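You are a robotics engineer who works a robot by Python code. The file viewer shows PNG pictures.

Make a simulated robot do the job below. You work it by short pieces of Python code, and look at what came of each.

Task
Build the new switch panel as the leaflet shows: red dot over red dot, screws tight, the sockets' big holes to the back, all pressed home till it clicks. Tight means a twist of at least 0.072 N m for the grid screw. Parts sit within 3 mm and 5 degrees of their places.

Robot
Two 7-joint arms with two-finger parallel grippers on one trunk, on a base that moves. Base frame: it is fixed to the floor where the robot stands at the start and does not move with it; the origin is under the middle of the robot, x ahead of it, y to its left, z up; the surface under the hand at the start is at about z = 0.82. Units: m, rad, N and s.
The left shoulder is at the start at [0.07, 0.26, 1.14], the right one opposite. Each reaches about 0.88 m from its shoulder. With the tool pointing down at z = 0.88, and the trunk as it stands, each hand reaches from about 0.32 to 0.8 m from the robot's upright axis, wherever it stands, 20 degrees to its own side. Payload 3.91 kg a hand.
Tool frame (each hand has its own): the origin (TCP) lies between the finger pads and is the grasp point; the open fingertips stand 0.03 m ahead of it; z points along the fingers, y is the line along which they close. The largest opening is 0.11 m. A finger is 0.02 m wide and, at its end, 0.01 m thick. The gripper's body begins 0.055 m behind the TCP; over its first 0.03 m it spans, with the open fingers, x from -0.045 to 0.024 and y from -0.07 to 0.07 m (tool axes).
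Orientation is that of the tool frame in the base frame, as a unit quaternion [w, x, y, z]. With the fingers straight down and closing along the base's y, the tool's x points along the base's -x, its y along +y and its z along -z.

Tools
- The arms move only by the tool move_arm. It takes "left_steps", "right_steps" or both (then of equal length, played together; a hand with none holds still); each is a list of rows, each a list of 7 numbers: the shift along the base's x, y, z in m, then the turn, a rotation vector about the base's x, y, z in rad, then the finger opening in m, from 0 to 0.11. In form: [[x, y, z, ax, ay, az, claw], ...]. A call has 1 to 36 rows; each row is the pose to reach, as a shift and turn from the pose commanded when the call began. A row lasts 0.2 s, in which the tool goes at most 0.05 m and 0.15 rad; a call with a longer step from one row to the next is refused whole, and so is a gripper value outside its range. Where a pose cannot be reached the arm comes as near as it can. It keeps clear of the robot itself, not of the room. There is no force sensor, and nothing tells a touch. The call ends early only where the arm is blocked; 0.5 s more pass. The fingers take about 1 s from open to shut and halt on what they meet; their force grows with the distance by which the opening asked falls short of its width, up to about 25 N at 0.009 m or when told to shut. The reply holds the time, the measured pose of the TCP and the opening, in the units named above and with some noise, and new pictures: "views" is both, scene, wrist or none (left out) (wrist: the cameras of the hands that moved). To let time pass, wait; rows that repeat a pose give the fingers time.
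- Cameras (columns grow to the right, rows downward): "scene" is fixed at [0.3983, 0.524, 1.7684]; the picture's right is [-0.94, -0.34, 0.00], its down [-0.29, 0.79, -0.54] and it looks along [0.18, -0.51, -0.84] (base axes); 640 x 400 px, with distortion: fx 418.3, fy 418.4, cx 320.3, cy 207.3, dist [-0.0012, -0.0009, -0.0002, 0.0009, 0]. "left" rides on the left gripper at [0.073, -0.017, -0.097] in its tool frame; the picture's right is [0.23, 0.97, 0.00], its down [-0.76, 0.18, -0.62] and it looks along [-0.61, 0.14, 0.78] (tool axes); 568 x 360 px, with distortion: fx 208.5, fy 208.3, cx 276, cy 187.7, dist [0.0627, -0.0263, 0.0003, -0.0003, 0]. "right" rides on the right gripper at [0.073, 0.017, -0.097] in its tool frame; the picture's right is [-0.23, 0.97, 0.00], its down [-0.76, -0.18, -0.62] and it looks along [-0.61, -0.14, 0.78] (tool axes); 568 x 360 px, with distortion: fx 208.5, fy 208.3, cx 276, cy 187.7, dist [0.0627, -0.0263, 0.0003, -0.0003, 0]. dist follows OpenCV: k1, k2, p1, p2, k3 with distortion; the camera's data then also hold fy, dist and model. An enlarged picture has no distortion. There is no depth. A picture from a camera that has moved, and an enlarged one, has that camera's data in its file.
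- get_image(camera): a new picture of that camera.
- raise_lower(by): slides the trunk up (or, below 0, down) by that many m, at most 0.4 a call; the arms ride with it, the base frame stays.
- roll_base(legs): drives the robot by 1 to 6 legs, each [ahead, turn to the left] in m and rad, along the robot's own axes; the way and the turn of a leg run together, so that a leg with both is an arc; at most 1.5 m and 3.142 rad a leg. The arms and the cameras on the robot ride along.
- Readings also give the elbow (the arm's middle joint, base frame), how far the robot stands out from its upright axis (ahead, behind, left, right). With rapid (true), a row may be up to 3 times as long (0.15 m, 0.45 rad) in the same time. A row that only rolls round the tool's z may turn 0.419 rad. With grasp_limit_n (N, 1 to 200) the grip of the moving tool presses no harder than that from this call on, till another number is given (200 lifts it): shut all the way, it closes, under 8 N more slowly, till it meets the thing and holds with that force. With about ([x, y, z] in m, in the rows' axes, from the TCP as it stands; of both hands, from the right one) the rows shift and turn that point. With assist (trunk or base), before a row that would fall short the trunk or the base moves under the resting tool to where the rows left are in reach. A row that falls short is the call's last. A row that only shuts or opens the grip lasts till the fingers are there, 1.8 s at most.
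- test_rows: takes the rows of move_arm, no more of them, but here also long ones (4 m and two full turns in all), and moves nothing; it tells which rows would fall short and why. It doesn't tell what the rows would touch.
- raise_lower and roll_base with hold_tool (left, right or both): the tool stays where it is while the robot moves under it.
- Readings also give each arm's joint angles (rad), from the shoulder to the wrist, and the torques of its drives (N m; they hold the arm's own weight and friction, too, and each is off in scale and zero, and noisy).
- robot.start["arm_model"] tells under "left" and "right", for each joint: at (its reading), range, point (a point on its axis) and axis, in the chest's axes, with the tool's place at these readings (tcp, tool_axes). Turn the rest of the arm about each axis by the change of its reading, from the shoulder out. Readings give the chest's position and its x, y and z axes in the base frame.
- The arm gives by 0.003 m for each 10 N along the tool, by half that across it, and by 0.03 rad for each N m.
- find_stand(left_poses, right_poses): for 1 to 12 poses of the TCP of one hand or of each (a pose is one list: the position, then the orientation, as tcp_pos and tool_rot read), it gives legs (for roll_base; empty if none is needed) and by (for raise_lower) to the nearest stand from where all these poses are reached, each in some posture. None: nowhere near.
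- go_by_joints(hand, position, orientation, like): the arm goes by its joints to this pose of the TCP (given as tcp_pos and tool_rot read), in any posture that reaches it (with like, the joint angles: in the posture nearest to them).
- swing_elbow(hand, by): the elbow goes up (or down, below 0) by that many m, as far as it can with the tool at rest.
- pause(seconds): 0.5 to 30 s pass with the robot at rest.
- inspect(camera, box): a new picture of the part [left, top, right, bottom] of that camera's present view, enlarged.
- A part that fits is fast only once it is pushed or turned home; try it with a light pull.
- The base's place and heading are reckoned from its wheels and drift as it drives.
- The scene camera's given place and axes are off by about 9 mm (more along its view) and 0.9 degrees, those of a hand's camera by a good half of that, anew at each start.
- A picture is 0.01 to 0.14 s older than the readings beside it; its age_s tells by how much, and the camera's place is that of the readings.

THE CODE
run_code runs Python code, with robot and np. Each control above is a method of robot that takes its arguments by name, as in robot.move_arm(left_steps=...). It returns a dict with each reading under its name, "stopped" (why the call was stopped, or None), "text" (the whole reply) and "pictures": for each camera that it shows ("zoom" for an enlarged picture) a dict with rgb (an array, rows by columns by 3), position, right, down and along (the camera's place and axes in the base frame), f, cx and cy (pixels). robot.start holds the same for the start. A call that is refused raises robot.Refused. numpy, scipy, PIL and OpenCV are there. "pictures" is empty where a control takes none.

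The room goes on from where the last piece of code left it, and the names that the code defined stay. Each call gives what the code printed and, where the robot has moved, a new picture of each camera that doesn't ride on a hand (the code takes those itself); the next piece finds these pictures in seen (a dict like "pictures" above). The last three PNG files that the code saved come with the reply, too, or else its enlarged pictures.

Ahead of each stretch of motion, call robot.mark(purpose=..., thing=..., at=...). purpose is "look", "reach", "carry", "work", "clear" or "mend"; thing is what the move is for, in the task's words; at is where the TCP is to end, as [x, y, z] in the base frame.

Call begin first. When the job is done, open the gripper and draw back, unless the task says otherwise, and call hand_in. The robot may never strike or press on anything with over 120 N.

Request:
begin()

```text
The code runs in /workdir/runs/start0.
time: 0.0
left_tcp_pos: [0.4392, 0.1301, 1.1446]
left_tool_rot: [0.0, -0.002, 1.0, 0.0]
left_grip_width: 0.1101
left_joint angles: [2.705, 0.194, -2.328, 1.948, -0.728, 0.873, -3.011]
left_joint torques: [10.96, 0.9, 3.95, -6.03, -0.15, 0.14, -0.03]
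left_elbow: [0.251, 0.3099, 1.4693]
right_tcp_pos: [0.3606, -0.1371, 1.1805]
right_tool_rot: [0.0, -0.001, 1.0, 0.0]
right_grip_width: 0.1099
right_joint angles: [2.431, 0.408, -1.546, 2.091, -1.459, 0.866, -2.967]
right_joint torques: [20.36, -1.21, 4.01, -3.18, 0.02, -0.01, 0.02]
right_elbow: [0.3033, -0.3819, 1.4098]
trunk travel left (down, up): [-0.65, 0.29]
robot x, y, heading: [-0.0017, 0.0016, 0.0]
stands out: [0.486, 0.284, 0.383, 0.441]
chest position: [-0.0002, 0.0, 1.1382]
chest axes: [[1.0, 0.0, -0.0001], [0.0, 1.0, 0.0], [0.0001, 0.0, 1.0]]
at 0 s; pictures: scene
```

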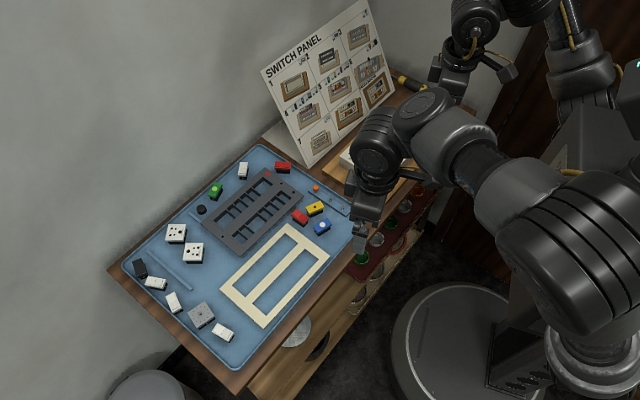

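```python
from PIL import Image
import cv2
print(robot.start.keys())
print(robot.start['text'] if 'text' in robot.start else '')
def save(p,name):
    Image.fromarray(p['rgb']).save(name)
r=robot.inspect(camera='scene',box=[255,0,405,170]); print(r['text']); save(r['pictures']['zoom'],'leaf.png'); print(r['pictures']['zoom']['rgb'].shape)
l=robot.get_image(camera='left'); save(l['pictures']['left'],'left.png')
rr=robot.get_image(camera='right'); save(rr['pictures']['right'],'right.png')
print({k:v for k,v in l['pictures']['left'].items() if k!='rgb'})
print({k:v for k,v in rr['pictures']['right'].items() if k!='rgb'})
```

```text
dict_keys(['stopped', 'text', 'time', 'left_tcp_pos', 'left_tool_rot', 'left_grip_width', 'left_joint angles', 'left_joint torques', 'left_elbow', 'right_tcp_pos', 'right_tool_rot', 'right_grip_width', 'right_joint angles', 'right_joint torques', 'right_elbow', 'trunk travel left (down, up)', 'robot x, y, heading', 'stands out', 'chest position', 'chest axes', 'pictures', 'arm_model'])
time: 0.0
left_tcp_pos: [0.4392, 0.1301, 1.1446]
left_tool_rot: [0.0, -0.002, 1.0, 0.0]
left_grip_width: 0.1101
left_joint angles: [2.705, 0.194, -2.328, 1.948, -0.728, 0.873, -3.011]
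left_joint torques: [10.96, 0.9, 3.95, -6.03, -0.15, 0.14, -0.03]
left_elbow: [0.251, 0.3099, 1.4693]
right_tcp_pos: [0.3606, -0.1371, 1.1805]
right_tool_rot: [0.0, -0.001, 1.0, 0.0]
right_grip_width: 0.1099
right_joint angles: [2.431, 0.408, -1.546, 2.091, -1.459, 0.866, -2.967]
right_joint torques: [20.36, -1.21, 4.01, -3.18, 0.02, -0.01, 0.02]
right_elbow: [0.3033, -0.3819, 1.4098]
trunk travel left (down, up): [-0.65, 0.29]
robot x, y, heading: [-0.0017, 0.0016, 0.0]
stands out: [0.486, 0.284, 0.383, 0.441]
chest position: [-0.0002, 0.0, 1.1382]
chest axes: [[1.0, 0.0, -0.0001], [0.0, 1.0, 0.0], [0.0001, 0.0, 1.0]]
2.33 times; it has an f, cx and cy of its own
(397, 640, 3)
{'position': array([0.366 , 0.1129, 1.242 ]), 'right': array([-2.279e-01,  9.737e-01, -6.000e-04]), 'down': array([0.7623, 0.1788, 0.622 ]), 'along': array([ 0.6058,  0.1413, -0.783 ]), 'f': 208.5, 'cx': 276.0, 'cy': 187.7, 'fy': 208.3, 'dist': array([ 0.0627, -0.0263,  0.0003, -0.0003,  0.    ]), 'model': 'radial', 'age_s': 0.037}
{'position': array([ 0.288 , -0.1203,  1.2772]), 'right': array([ 2.263e-01,  9.740e-01, -1.000e-04]), 'down': array([ 0.7627, -0.1771,  0.6221]), 'along': array([ 0.6058, -0.1409, -0.7829]), 'f': 208.5, 'cx': 276.0, 'cy': 187.7, 'fy': 208.3, 'dist': array([ 0.0627, -0.0263,  0.0003, -0.0003,  0.    ]), 'model': 'radial', 'age_s': 0.033}
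at 0 s; pictures: leaf.png, left.png, right.png
```

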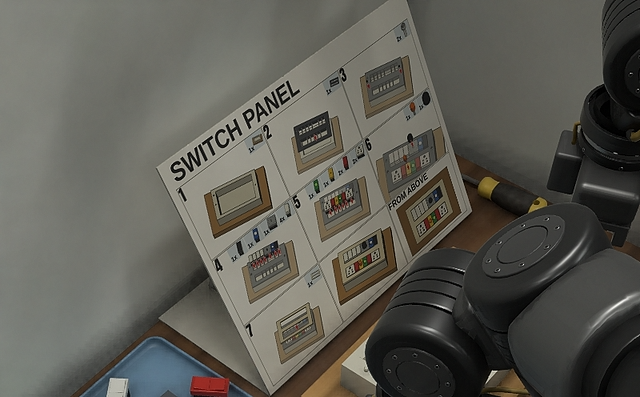

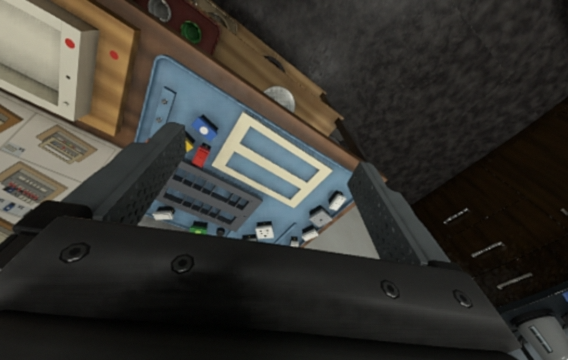

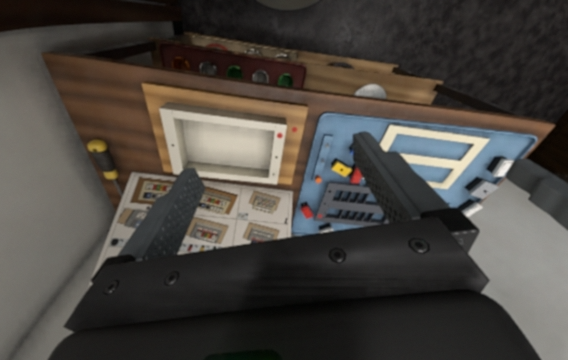

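```python
def zoom(cam,box,name=None,scale=1):
    r=robot.inspect(camera=cam,box=[int(b) for b in box]); p=r['pictures']['zoom']
    if name:
        im=Image.fromarray(p['rgb'])
        if scale!=1: im=im.resize((int(im.width*scale),int(im.height*scale)),Image.LANCZOS)
        im.save(name)
    return p
p=zoom('scene',[265,50,355,110],'a.png',1.6);print(p['rgb'].shape,p['f'])
p=zoom('scene',[280,85,370,145],'b.png',1.6)
p=zoom('scene',[315,50,405,115],'c.png',1.6)
```

```text
(397, 640, 3) 2764.5
at 0 s; pictures: a.png, b.png, c.png
```

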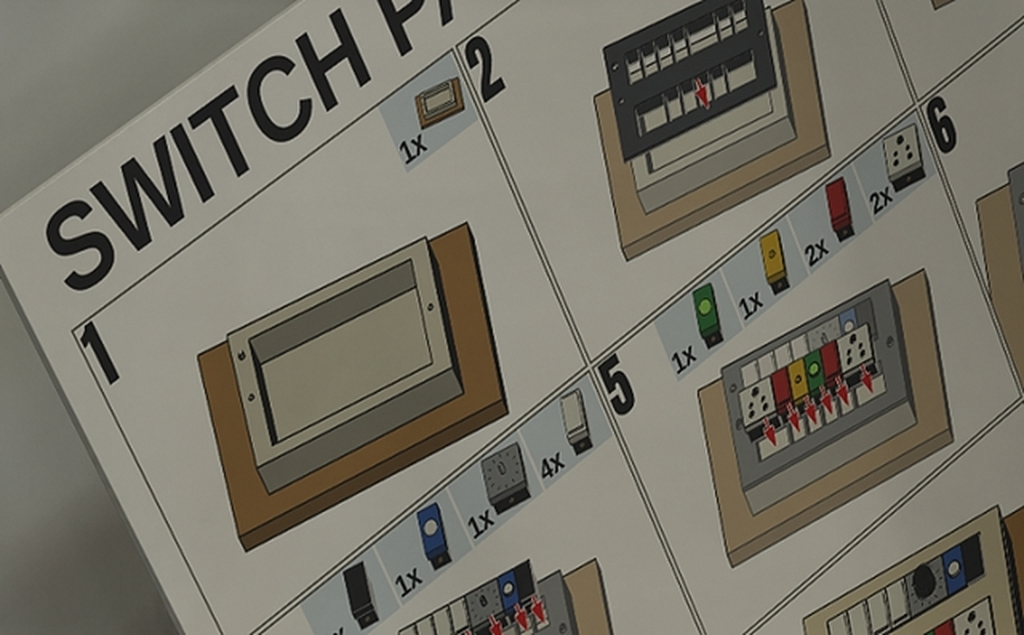

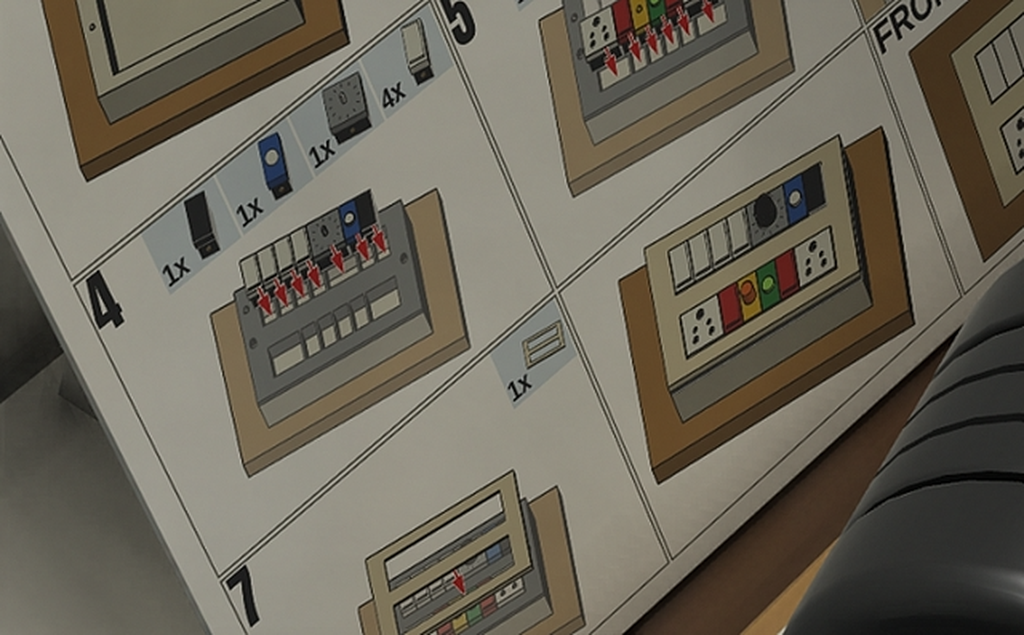

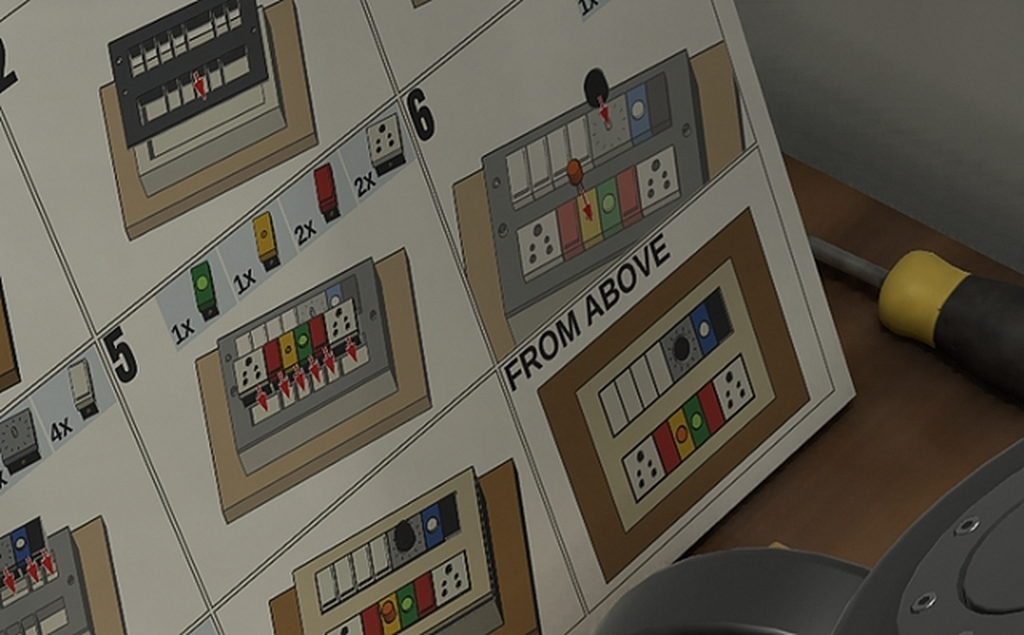

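```python
p=zoom('scene',[330,0,390,60],'a.png',1.6);print(p['rgb'].shape,p['f'])
p=zoom('scene',[352,70,398,112],'b.png',1.6);print(p['rgb'].shape,p['f'])
p=zoom('scene',[305,30,355,80],'c.png',1.6)
```

```text
(397, 640, 3) 2764.5
(397, 640, 3) 3950.0
at 0 s; pictures: a.png, b.png, c.png
```

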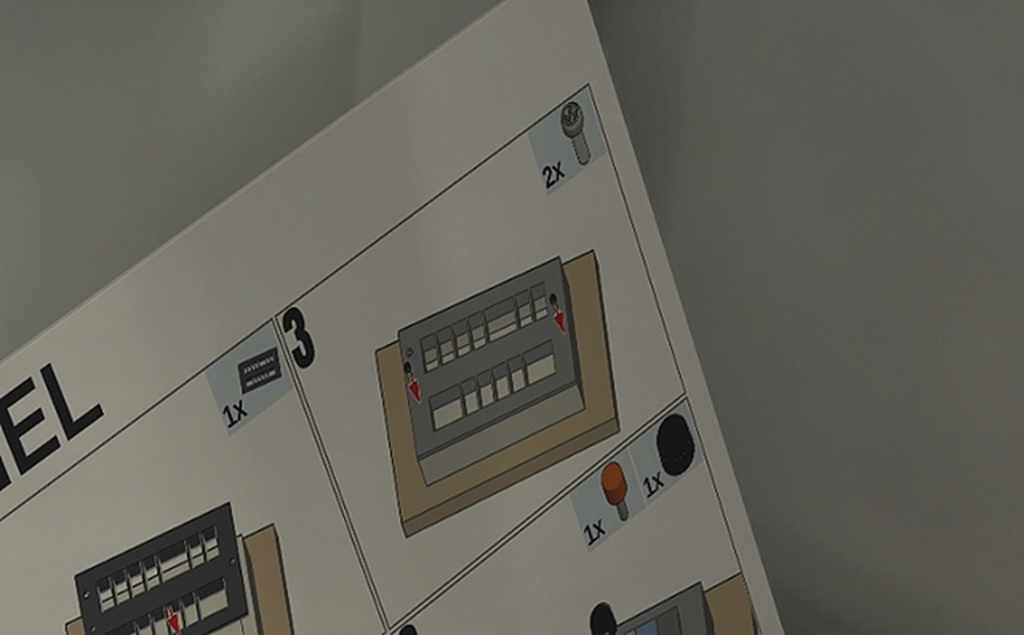

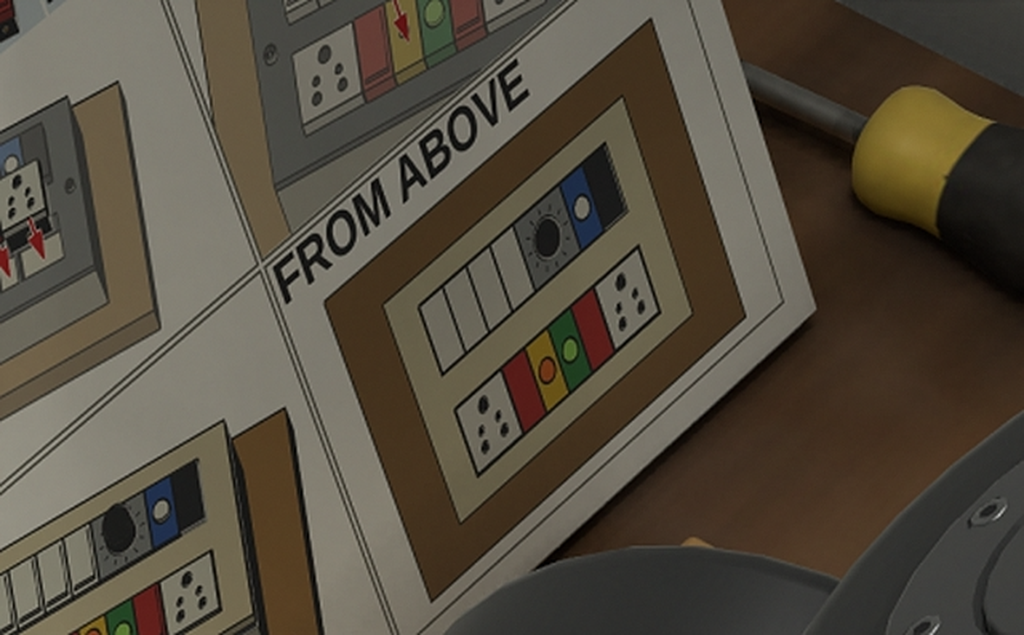

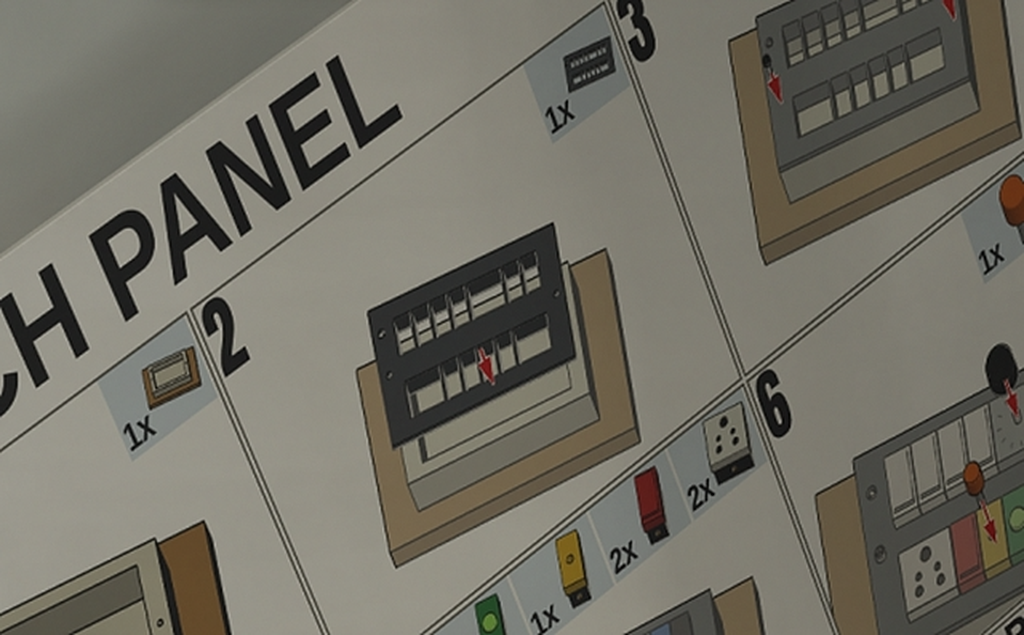

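```python
p=zoom('scene',[100,130,380,380],'a.png',1.6);print(p['rgb'].shape,p['f'])
p=zoom('scene',[180,150,320,260],'b.png',1.6);print(p['rgb'].shape,p['f'])
p=zoom('scene',[270,170,365,245],'c.png',1.6)
```

```text
(397, 640, 3) 663.0
(397, 640, 3) 1508.1
at 0 s; pictures: a.png, b.png, c.png
```

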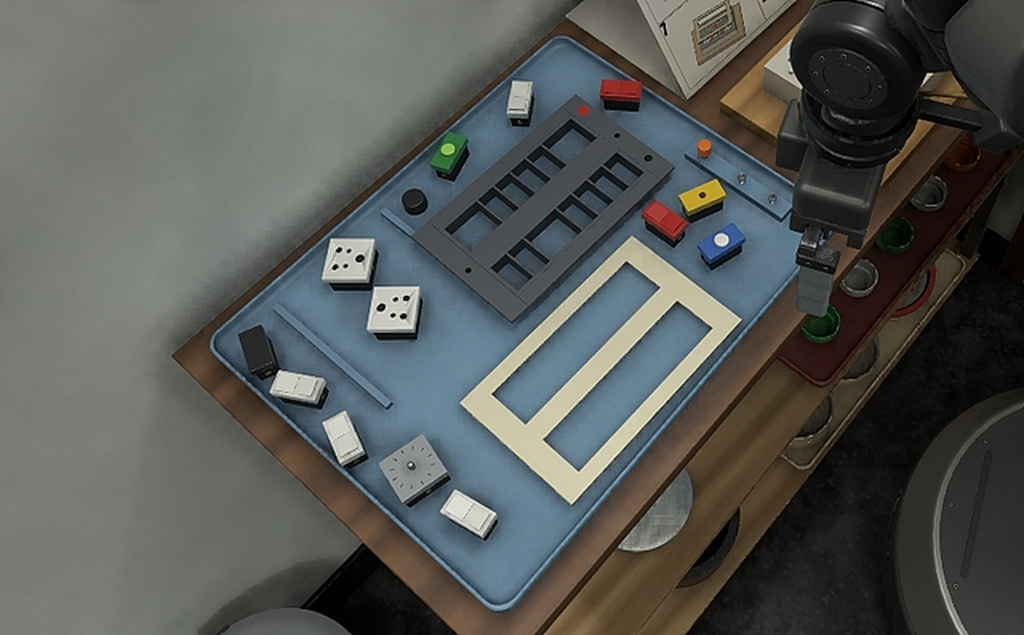

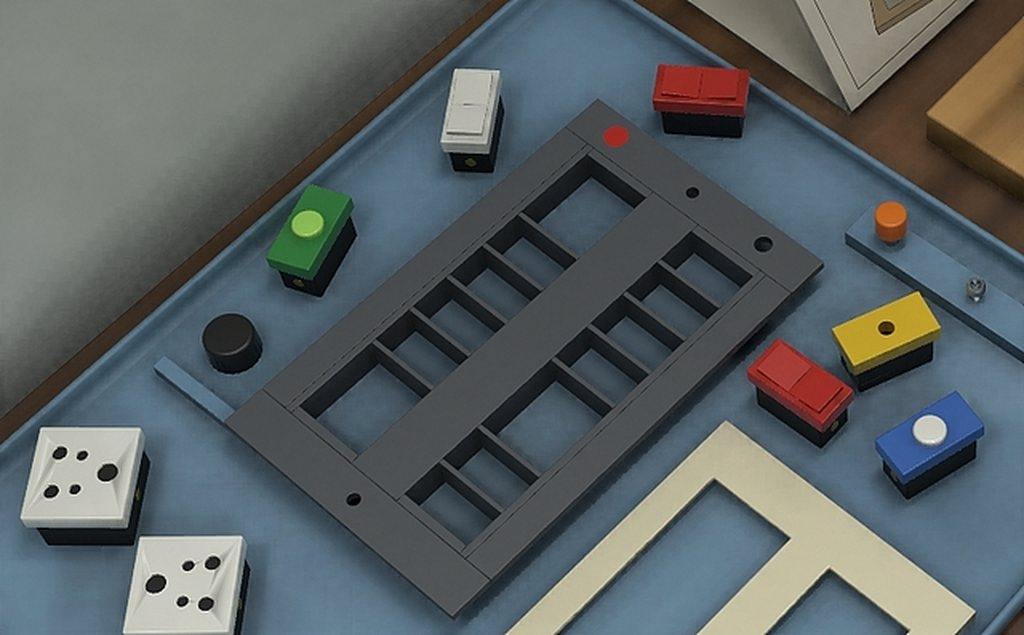

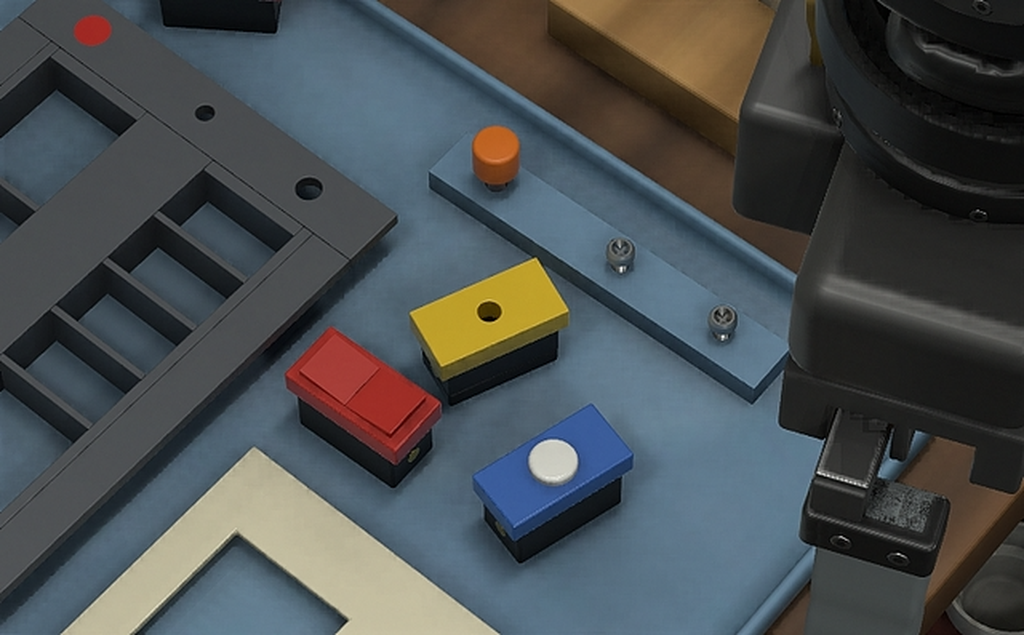

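```python
p=zoom('right',[130,70,320,200],'a.png',1.6);print({k:v for k,v in p.items() if k!='rgb'})
p=zoom('right',[50,110,170,230],'b.png',1.6)
p=zoom('left',[0,0,160,140],'c.png',1.6)
print(robot.start['arm_model'])
```

```text
{'position': array([ 0.288 , -0.1203,  1.2772]), 'right': array([ 2.263e-01,  9.740e-01, -1.000e-04]), 'down': array([ 0.7627, -0.1771,  0.6221]), 'along': array([ 0.6058, -0.1409, -0.7829]), 'f': 582.4, 'cx': 421.7, 'cy': 323.0, 'age_s': 0.033}
{'left': {'at': [2.70561, 0.19408, -2.32844, 1.94866, -0.7271, 0.87319, -3.00999], 'range': [[-1.15192, 2.96706], [-0.40143, 2.56563], [-2.56563, 2.56563], [0.03491, 2.51327], [-1.46608, 1.46608], [-2.00713, 2.00713], [-3.00197, 3.00197]], 'point': [[0.0698, 0.1878, 0.0001], [0.0698, 0.2602, 0.0001], [0.1169, 0.2821, 0.101], [0.2477, 0.3111, 0.3316], [0.3792, 0.1382, 0.244], [0.4381, 0.1305, 0.1943], [0.4381, 0.1305, 0.1393]], 'axis': [[0.0, -1.0, 0.0], [-0.9065, 0.0, 0.4222], [-0.4143, -0.1929, -0.8895], [0.6026, 0.6743, -0.4269], [-0.6367, 0.0836, -0.7666], [0.1303, 0.9915, -0.0001], [-0.0002, 0.0001, 1.0]], 'slides': [False, False, False, False, False, False, False], 'tcp': [0.4381, 0.1304, 0.0043], 'tool_axes': [[-1.0, -0.0009, -0.0002], [-0.0009, 1.0, -0.0001], [0.0002, -0.0001, -1.0]]}, 'right': {'at': [2.43089, 0.40788, -1.54601, 2.09108, -1.45997, 0.86499, -2.96758], 'range': [[-1.15192, 2.96706], [-0.40143, 2.56563], [-2.56563, 2.56563], [0.03491, 2.51327], [-1.46608, 1.46608], [-2.00713, 2.00713], [-3.00197, 3.00197]], 'point': [[0.0698, -0.1878, 0.0001], [0.0698, -0.2601, 0.0001], [0.1378, -0.3051, 0.0791], [0.3039, -0.3818, 0.2732], [0.3029, -0.1477, 0.2803], [0.361, -0.1375, 0.23], [0.361, -0.1374, 0.175]], 'axis': [[0.0, -1.0, 0.0], [0.758, 0.0, -0.6523], [0.5988, -0.3966, 0.6958], [-0.7641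, -0.0227, 0.6447], [0.6388, 0.1121, 0.7612], [-0.1735, 0.9848, 0.0006], [0.0, 0.0006, -1.0]], 'slides': [False, False, False, False, False, False, False], 'tcp': [0.361, -0.1373, 0.04], 'tool_axes': [[-1.0, -0.0004, 0.0], [-0.0004, 1.0, 0.0006], [0.0, 0.0006, -1.0]]}}
at 0 s; pictures: a.png, b.png, c.png
```

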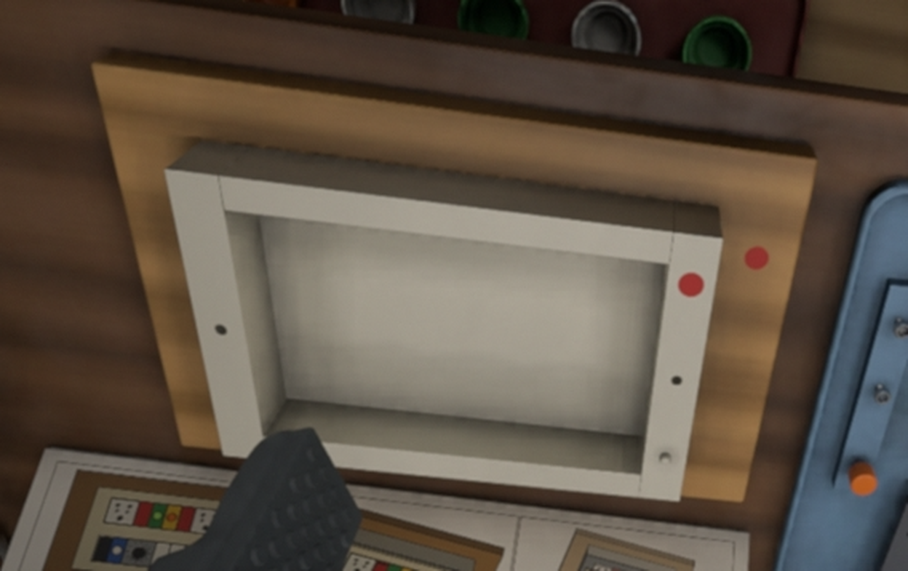

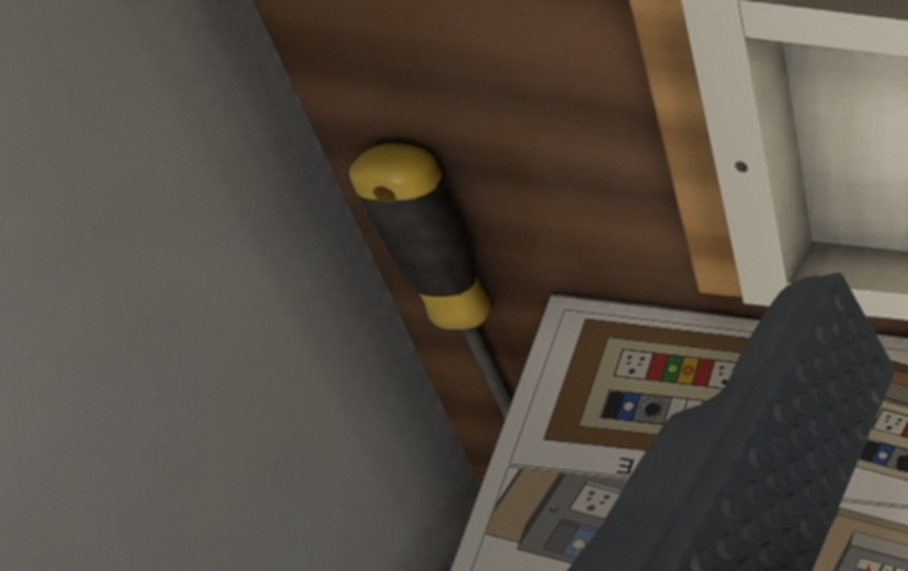

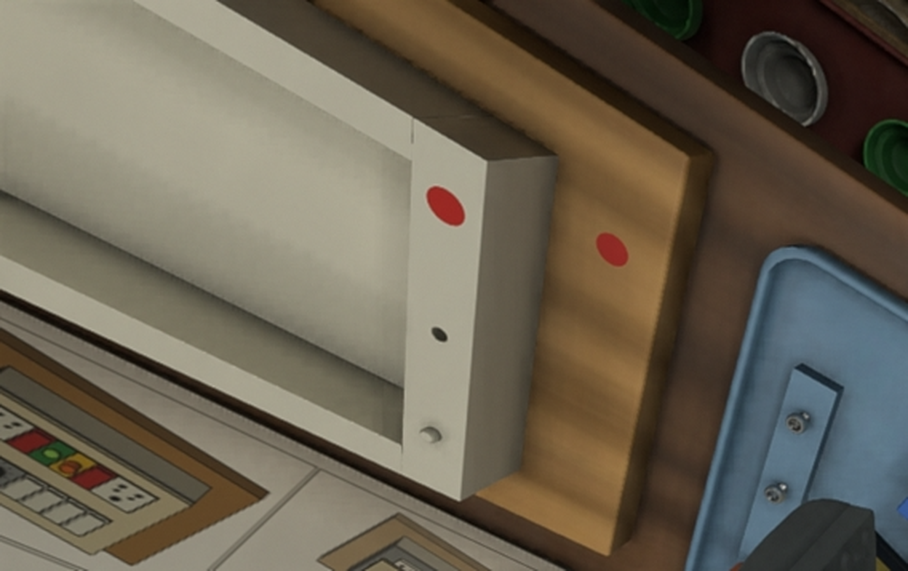

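```python
import pickle, time
from scipy.spatial.transform import Rotation as Rot
from scipy.optimize import least_squares
np.set_printoptions(precision=4,suppress=True,linewidth=160)
def q2R(q): return Rot.from_quat([q[1],q[2],q[3],q[0]]).as_matrix()
def R2q(R):
    q=Rot.from_matrix(R).as_quat(); return [float(q[3]),float(q[0]),float(q[1]),float(q[2])]
def camR(p):
    M=np.stack([p['right'],p['down'],p['along']],1); U,S,Vt=np.linalg.svd(M); return U@Vt
def proj(p,X):
    X=np.asarray(X,float); Y=(X-p['position'])@camR(p)
    x=Y[...,0]/Y[...,2]; y=Y[...,1]/Y[...,2]
    if p.get('dist') is not None:
        k1,k2,p1,p2,k3=p['dist']; r2=x*x+y*y; g=1+k1*r2+k2*r2*r2+k3*r2**3
        x,y=x*g+2*p1*x*y+p2*(r2+2*x*x), y*g+p1*(r2+2*y*y)+2*p2*x*y
    return np.stack([p['f']*x+p['cx'],p.get('fy',p['f'])*y+p['cy']],-1)
def ray(p,uv):
    uv=np.asarray(uv,float)
    if p.get('dist') is not None:
        K=np.array([[p['f'],0,p['cx']],[0,p.get('fy',p['f']),p['cy']],[0,0,1]])
        xy=cv2.undistortPoints(uv.reshape(-1,1,2),K,np.array(p['dist'])).reshape(uv.shape)
    else: xy=(uv-[p['cx'],p['cy']])/p['f']
    d=np.concatenate([xy,np.ones(xy.shape[:-1]+(1,))],-1)@camR(p).T
    return d/np.linalg.norm(d,axis=-1,keepdims=True)
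def onz(p,uv,z):
    d=ray(p,uv); t=(z-p['position'][2])/d[...,2]; return p['position']+d*t[...,None]
def tri(obs):
    A=np.zeros((3,3));b=np.zeros(3)
    for p,uv in obs:
        d=ray(p,uv);M=np.eye(3)-np.outer(d,d);A+=M;b+=M@p['position']
    X=np.linalg.solve(A,b)
    return X,[float(np.linalg.norm(np.cross(X-p['position'],ray(p,uv)))) for p,uv in obs]
def tiles(cam,box,w,h,ov=4):
    out=[]
    x0,y0,x1,y1=box
    nx=max(1,int(np.ceil((x1-x0-ov)/(w-ov)))); ny=max(1,int(np.ceil((y1-y0-ov)/(h-ov))))
    for j in range(ny):
        for i in range(nx):
            a=x0+(x1-x0-w)*i/max(nx-1,1); b=y0+(y1-y0-h)*j/max(ny-1,1)
            out.append(zoom(cam,[a,b,a+w,b+h]))
    return out
def ortho(ps,x0,x1,y0,y1,z,res,grid=0.02,name=None):
    # picture up = +x, picture right = -y
    if isinstance(ps,dict): ps=[ps]
    H=int(round((x1-x0)/res));W=int(round((y1-y0)/res))
    xs=x1-np.arange(H)*res; ys=y1-np.arange(W)*res
    X=np.stack([np.repeat(xs[:,None],W,1),np.repeat(ys[None],H,0),np.full((H,W),z)],-1)
    acc=np.zeros((H,W,3));wt=np.zeros((H,W))
    for p in ps:
        uv=proj(p,X).astype(np.float32);h,w=p['rgb'].shape[:2]
        m=np.clip(np.minimum(np.minimum(uv[...,0]-1,w-2-uv[...,0]),np.minimum(uv[...,1]-1,h-2-uv[...,1])),0,20)
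        m=m*(((X-p['position'])@p['along'])>0)
        im=cv2.remap(p['rgb'],uv[...,0],uv[...,1],cv2.INTER_CUBIC)
        acc+=im*m[...,None];wt+=m
    im=(acc/np.maximum(wt,1e-6)[...,None]).clip(0,255).astype(np.uint8)
    raw=im.copy()
    if grid:
        for x in np.arange(np.ceil(x0/grid)*grid,x1,grid):
            v=int(round((x1-x)/res)); cv2.line(im,(0,v),(8,v),(255,255,0),1); cv2.putText(im,'%.3f'%x,(10,v+4),0,0.35,(255,255,0),1)
            for y in np.arange(np.ceil(y0/grid)*grid,y1,grid):
                u=int(round((y1-y)/res)); cv2.drawMarker(im,(u,v),(255,255,0),cv2.MARKER_CROSS,4,1)
        for y in np.arange(np.ceil(y0/grid)*grid,y1,grid):
            u=int(round((y1-y)/res)); cv2.line(im,(u,0),(u,8),(255,255,0),1); cv2.putText(im,'%.3f'%y,(u-16,20),0,0.35,(255,255,0),1)
    if name: Image.fromarray(im).save(name)
    return raw
S0=tiles('scene',[100,60,450,400],106,66)
print(len(S0),S0[0]['f'],{k:v for k,v in S0[0].items() if k!='rgb'})
L0=tiles('left',[0,0,380,260],94,60); R0=tiles('right',[30,40,568,260],94,60)
print(L0[0]['f'],L0[0]['rgb'].shape,[p['position'] for p in L0[:4]])
ortho(S0,0.25,0.85,-0.45,0.75,0.83,0.001,0.05,'a.png')
ortho(L0,0.25,0.85,-0.45,0.75,0.83,0.001,0.05,'b.png')
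ortho(R0,0.25,0.85,-0.45,0.75,0.83,0.001,0.05,'c.png');
```

```text
24 2510.9 {'position': array([0.3983, 0.524 , 1.7684]), 'right': array([-0.9406, -0.3396,  0.    ]), 'down': array([-0.2861,  0.7923, -0.5389]), 'along': array([ 0.183 , -0.5069, -0.8424]), 'f': 2510.9, 'cx': 1325.6, 'cy': 885.0, 'age_s': 0.062}
1088.0 (357, 568, 3) [array([0.366 , 0.1129, 1.242 ]), array([0.366 , 0.1129, 1.242 ]), array([0.366 , 0.1129, 1.242 ]), array([0.366 , 0.1129, 1.242 ])]
at 0 s; pictures: a.png, b.png, c.png
```

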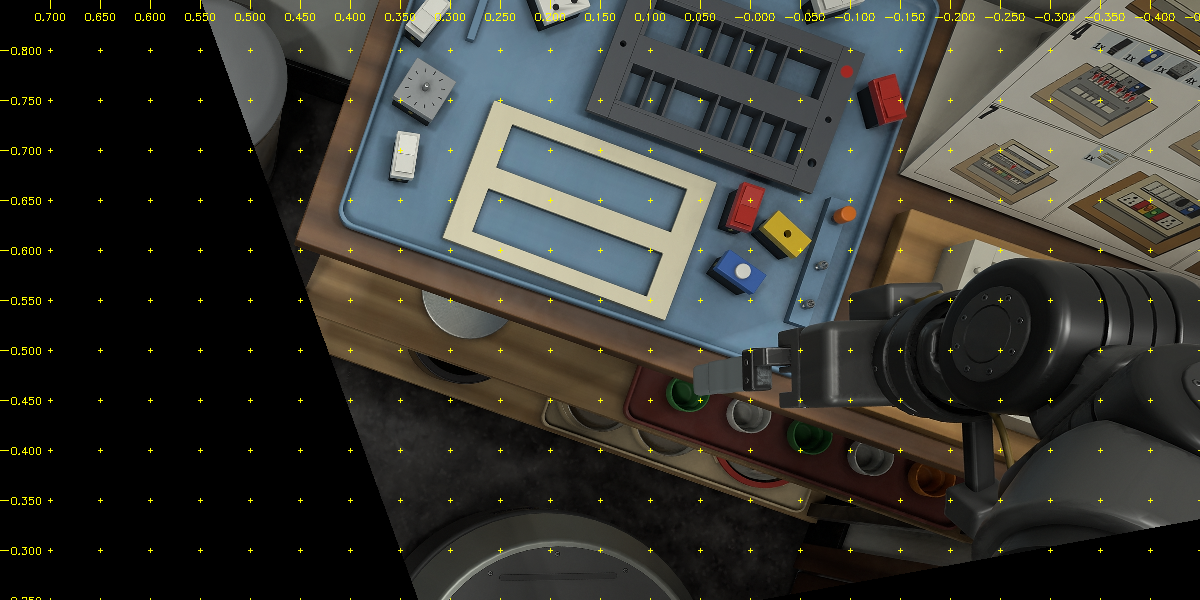

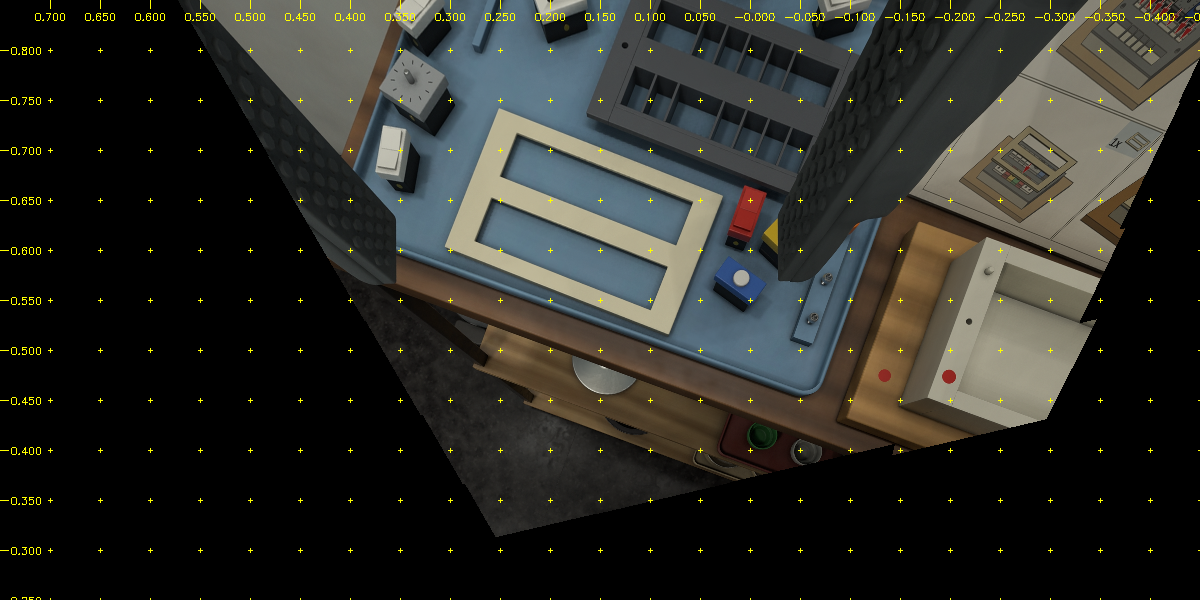

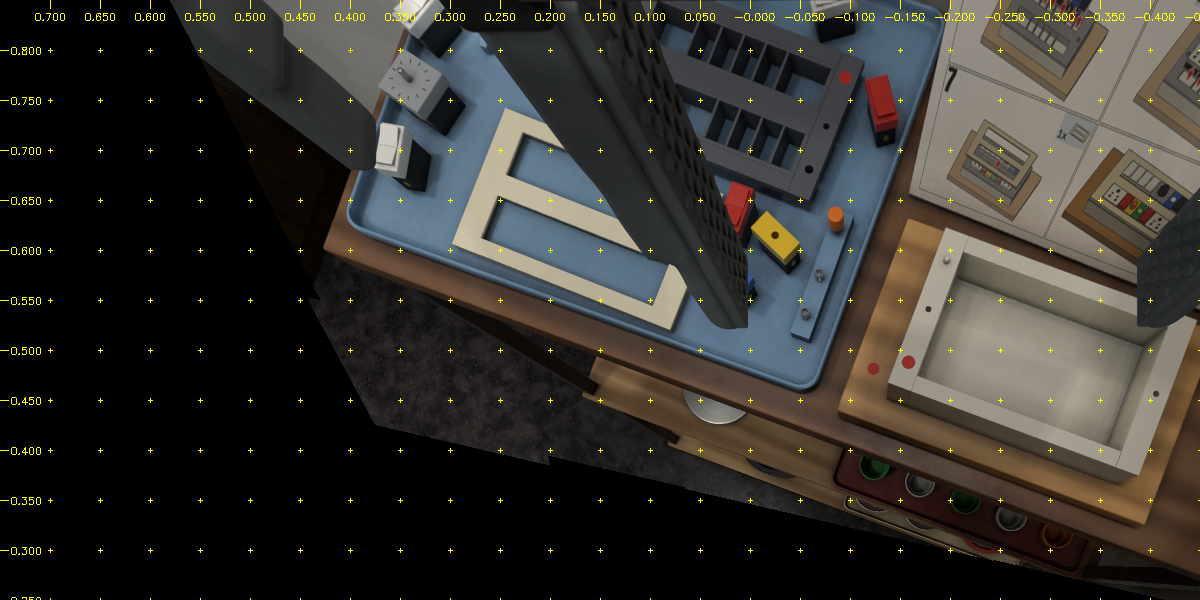

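```python
def ortho2(ps,c,yaw,hv,hu,z,res,grid=None,name=None,gamma=1.0,marks=None):
    # centre c (x,y); picture up = direction yaw; picture right = right of it
    if isinstance(ps,dict): ps=[ps]
    H=int(round(2*hv/res));W=int(round(2*hu/res))
    ev=np.array([np.cos(yaw),np.sin(yaw),0]);eu=np.array([-np.sin(yaw),np.cos(yaw),0])
    vs=hv-np.arange(H)*res; us=hu-np.arange(W)*res
    X=np.array([c[0],c[1],z])+vs[:,None,None]*ev+us[None,:,None]*eu
    acc=np.zeros((H,W,3));wt=np.zeros((H,W))
    for p in ps:
        uv=proj(p,X).astype(np.float32);h,w=p['rgb'].shape[:2]
        m=np.clip(np.minimum(np.minimum(uv[...,0]-1,w-2-uv[...,0]),np.minimum(uv[...,1]-1,h-2-uv[...,1])),0,20)
        m=m*(((X-p['position'])@p['along'])>0)
        if m.max()<=0: continue
        im=cv2.remap(p['rgb'],uv[...,0],uv[...,1],cv2.INTER_CUBIC)
        acc+=im*m[...,None];wt+=m
    im=(acc/np.maximum(wt,1e-6)[...,None]).clip(0,255)
    im=(255*(im/255)**gamma).astype(np.uint8)
    raw=im.copy()
    if grid:
        for v in np.arange(-np.floor(hv/grid)*grid,hv,grid):
            r=int(round((hv-v)/res)); cv2.putText(im,'%.0f'%(v*1000),(2,r+4),0,0.35,(255,255,0),1)
            for u in np.arange(-np.floor(hu/grid)*grid,hu,grid):
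                cv2.drawMarker(im,(int(round((hu-u)/res)),r),(255,255,0),cv2.MARKER_CROSS,4,1)
        for u in np.arange(-np.floor(hu/grid)*grid,hu,grid):
            cv2.putText(im,'%.0f'%(u*1000),(int(round((hu-u)/res))-10,10),0,0.35,(255,255,0),1)
    if marks is not None:
        for m in marks:
            d=np.array([m[0]-c[0],m[1]-c[1],0]); cv2.drawMarker(im,(int(round((hu-d@eu)/res)),int(round((hv-d@ev)/res))),(255,0,255),cv2.MARKER_CROSS,9,1)
    if name: Image.fromarray(im).save(name)
    return raw
TY=np.radians(-20)
ev=np.array([np.cos(TY),np.sin(TY),0]);eu=np.array([-np.sin(TY),np.cos(TY),0])
c=0.6*ev+0.1*eu
ortho2(S0,c,TY,0.25,0.6,0.835,0.001,0.05,'a.png')
ortho2(R0,c,TY,0.25,0.6,0.835,0.001,0.05,'b.png')
p=zoom('scene',[120,215,250,345],'c.png',1.6)
```

```text
at 0 s; pictures: a.png, b.png, c.png
```

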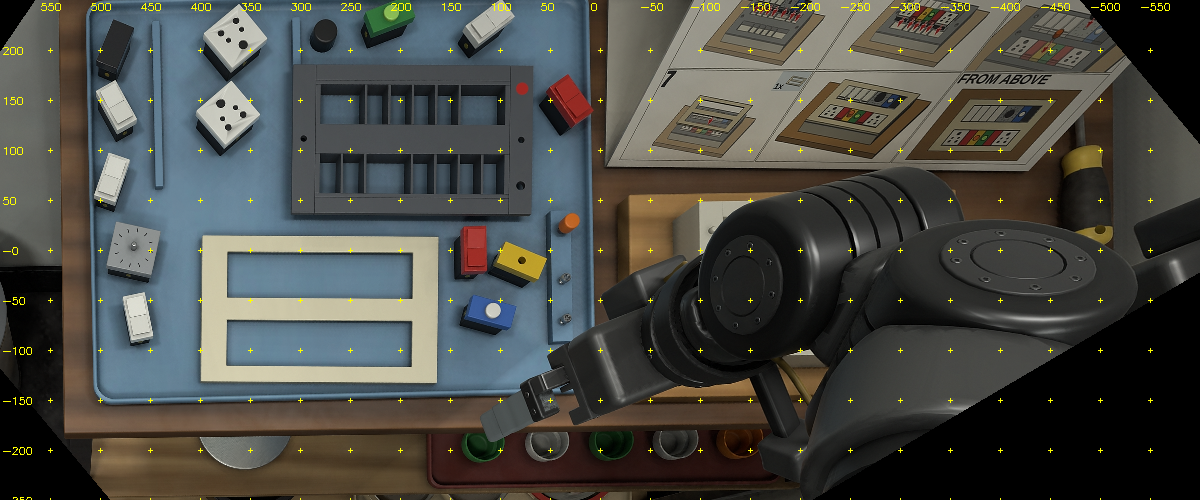

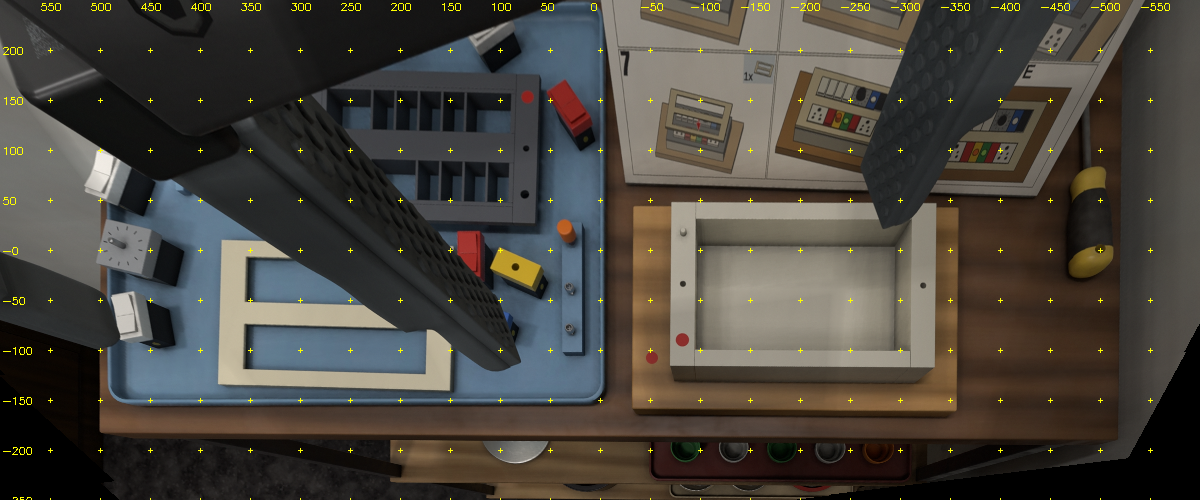

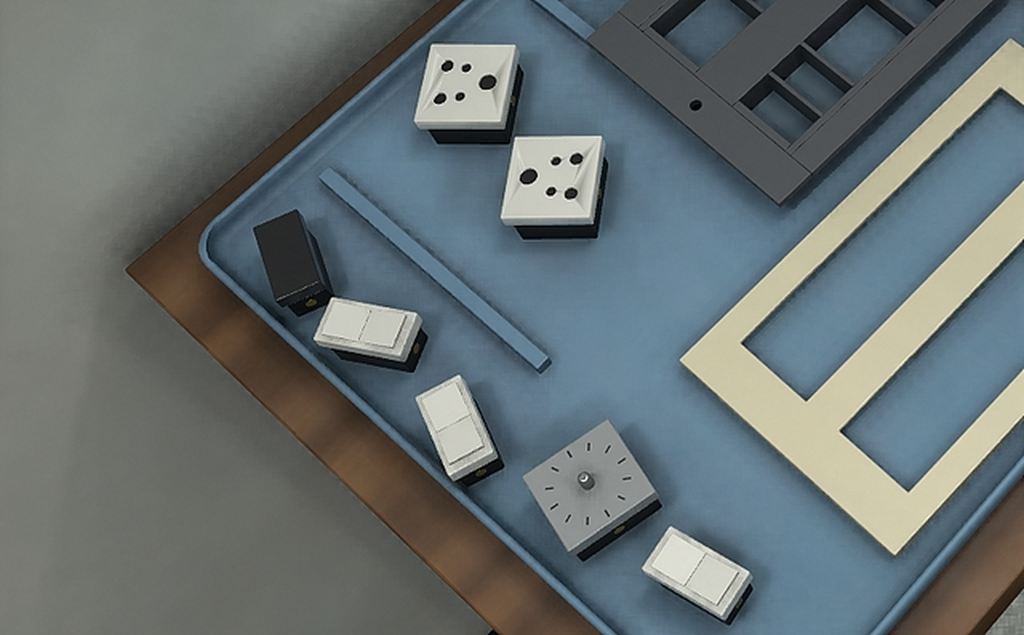

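```python
Sall=tiles('scene',[0,0,640,400],213,133)
Rall=tiles('right',[0,0,568,360],190,120)
Lall=tiles('left',[0,0,568,360],190,120)
c=0.3*ev+0.0*eu
ortho2(Sall,c,TY,0.8,1.1,0.0,0.002,0.1,'a.png',gamma=0.5)
ortho2(Rall,c,TY,0.8,1.1,0.0,0.002,0.1,'b.png',gamma=0.5)
p=zoom('scene',[330,0,640,300]); Image.fromarray((255*(p['rgb']/255)**0.55).astype(np.uint8)).resize((1280,794)).save('c.png')
```

```text
at 0 s; pictures: a.png, b.png, c.png
```

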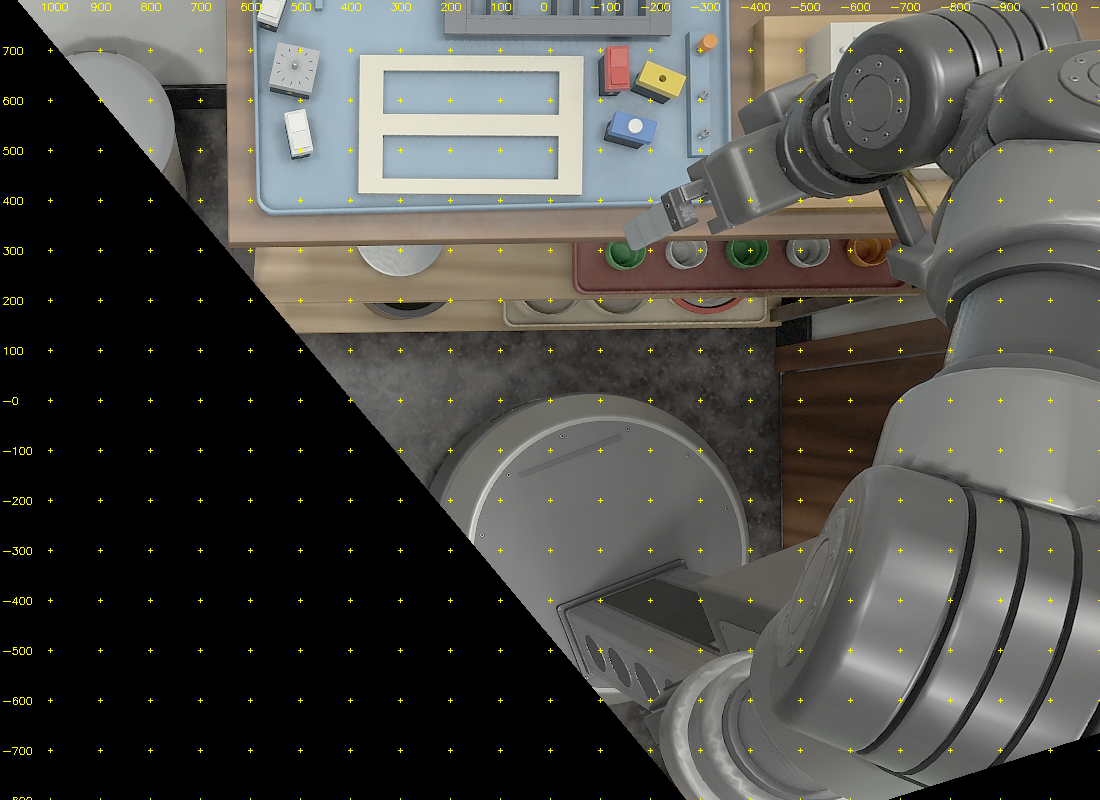

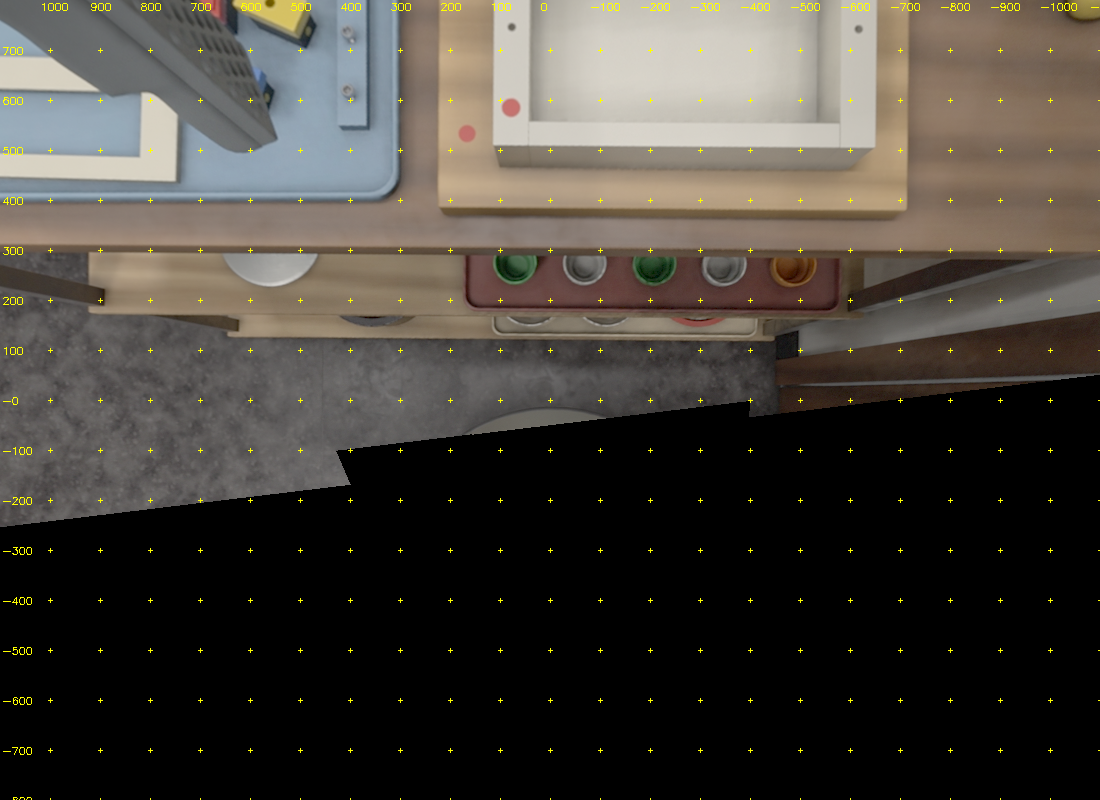

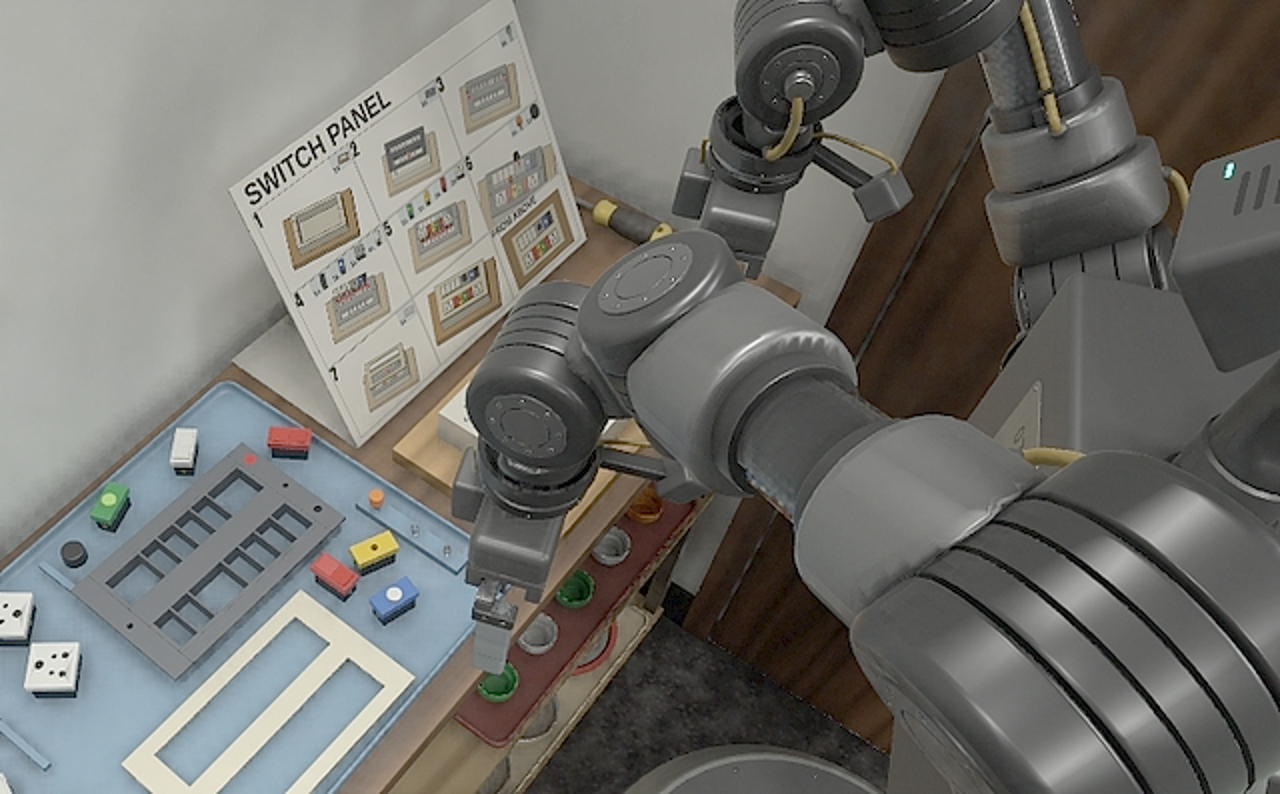

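```python
def up(p,s=2,g=1.0): return cv2.resize((255*(p['rgb']/255)**g).astype(np.uint8),None,fx=s,fy=s,interpolation=cv2.INTER_CUBIC)
def zat(cam,X,half,ref=None):
    ref=ref or robot.get_image(camera=cam)['pictures'][cam]
    u,v=proj(ref,X); H,W=ref['rgb'].shape[:2]
    hw=half; hh=half*H/W
    return zoom(cam,[max(0,u-hw),max(0,v-hh),min(W,u+hw),min(H,v+hh)])
def stack(ims,name,cols=2):
    h=max(i.shape[0] for i in ims);w=max(i.shape[1] for i in ims)
    rows=(len(ims)+cols-1)//cols
    out=np.zeros((h*rows,w*cols,3),np.uint8)
    for k,i in enumerate(ims): out[(k//cols)*h:(k//cols)*h+i.shape[0],(k%cols)*w:(k%cols)*w+i.shape[1]]=i
    Image.fromarray(out).save(name)
X=np.array([0.55,-0.065,0.84])
a=zat('scene',X,16);b=zat('left',X,18);c_=zat('right',X,18);d=zat('left',[0.52,0.085,0.83],25)
print(a['f'],b['f'],c_['f'])
stack([a['rgb'],b['rgb'],c_['rgb'],d['rgb']],'a.png')
a=zat('left',[0.72,0.34,0.84],25);b=zat('left',[0.6,0.0,0.84],25);c_=zat('right',[0.72,-0.1,0.84],25);d=zat('left',[0.75,0.15,0.83],25)
stack([up(x,1,0.6) for x in (a,b,c_,d)],'b.png')
a=zoom('scene',[365,12,392,35]);b=zoom('scene',[385,66,425,96]);c_=zoom('scene',[262,95,300,125]);d=zoom('scene',[303,128,338,153])
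stack([up(x,1,0.7) for x in (a,b,c_,d)],'c.png')
```

```text
6358.2 2471.3 2471.3
at 0 s; pictures: a.png, b.png, c.png
```

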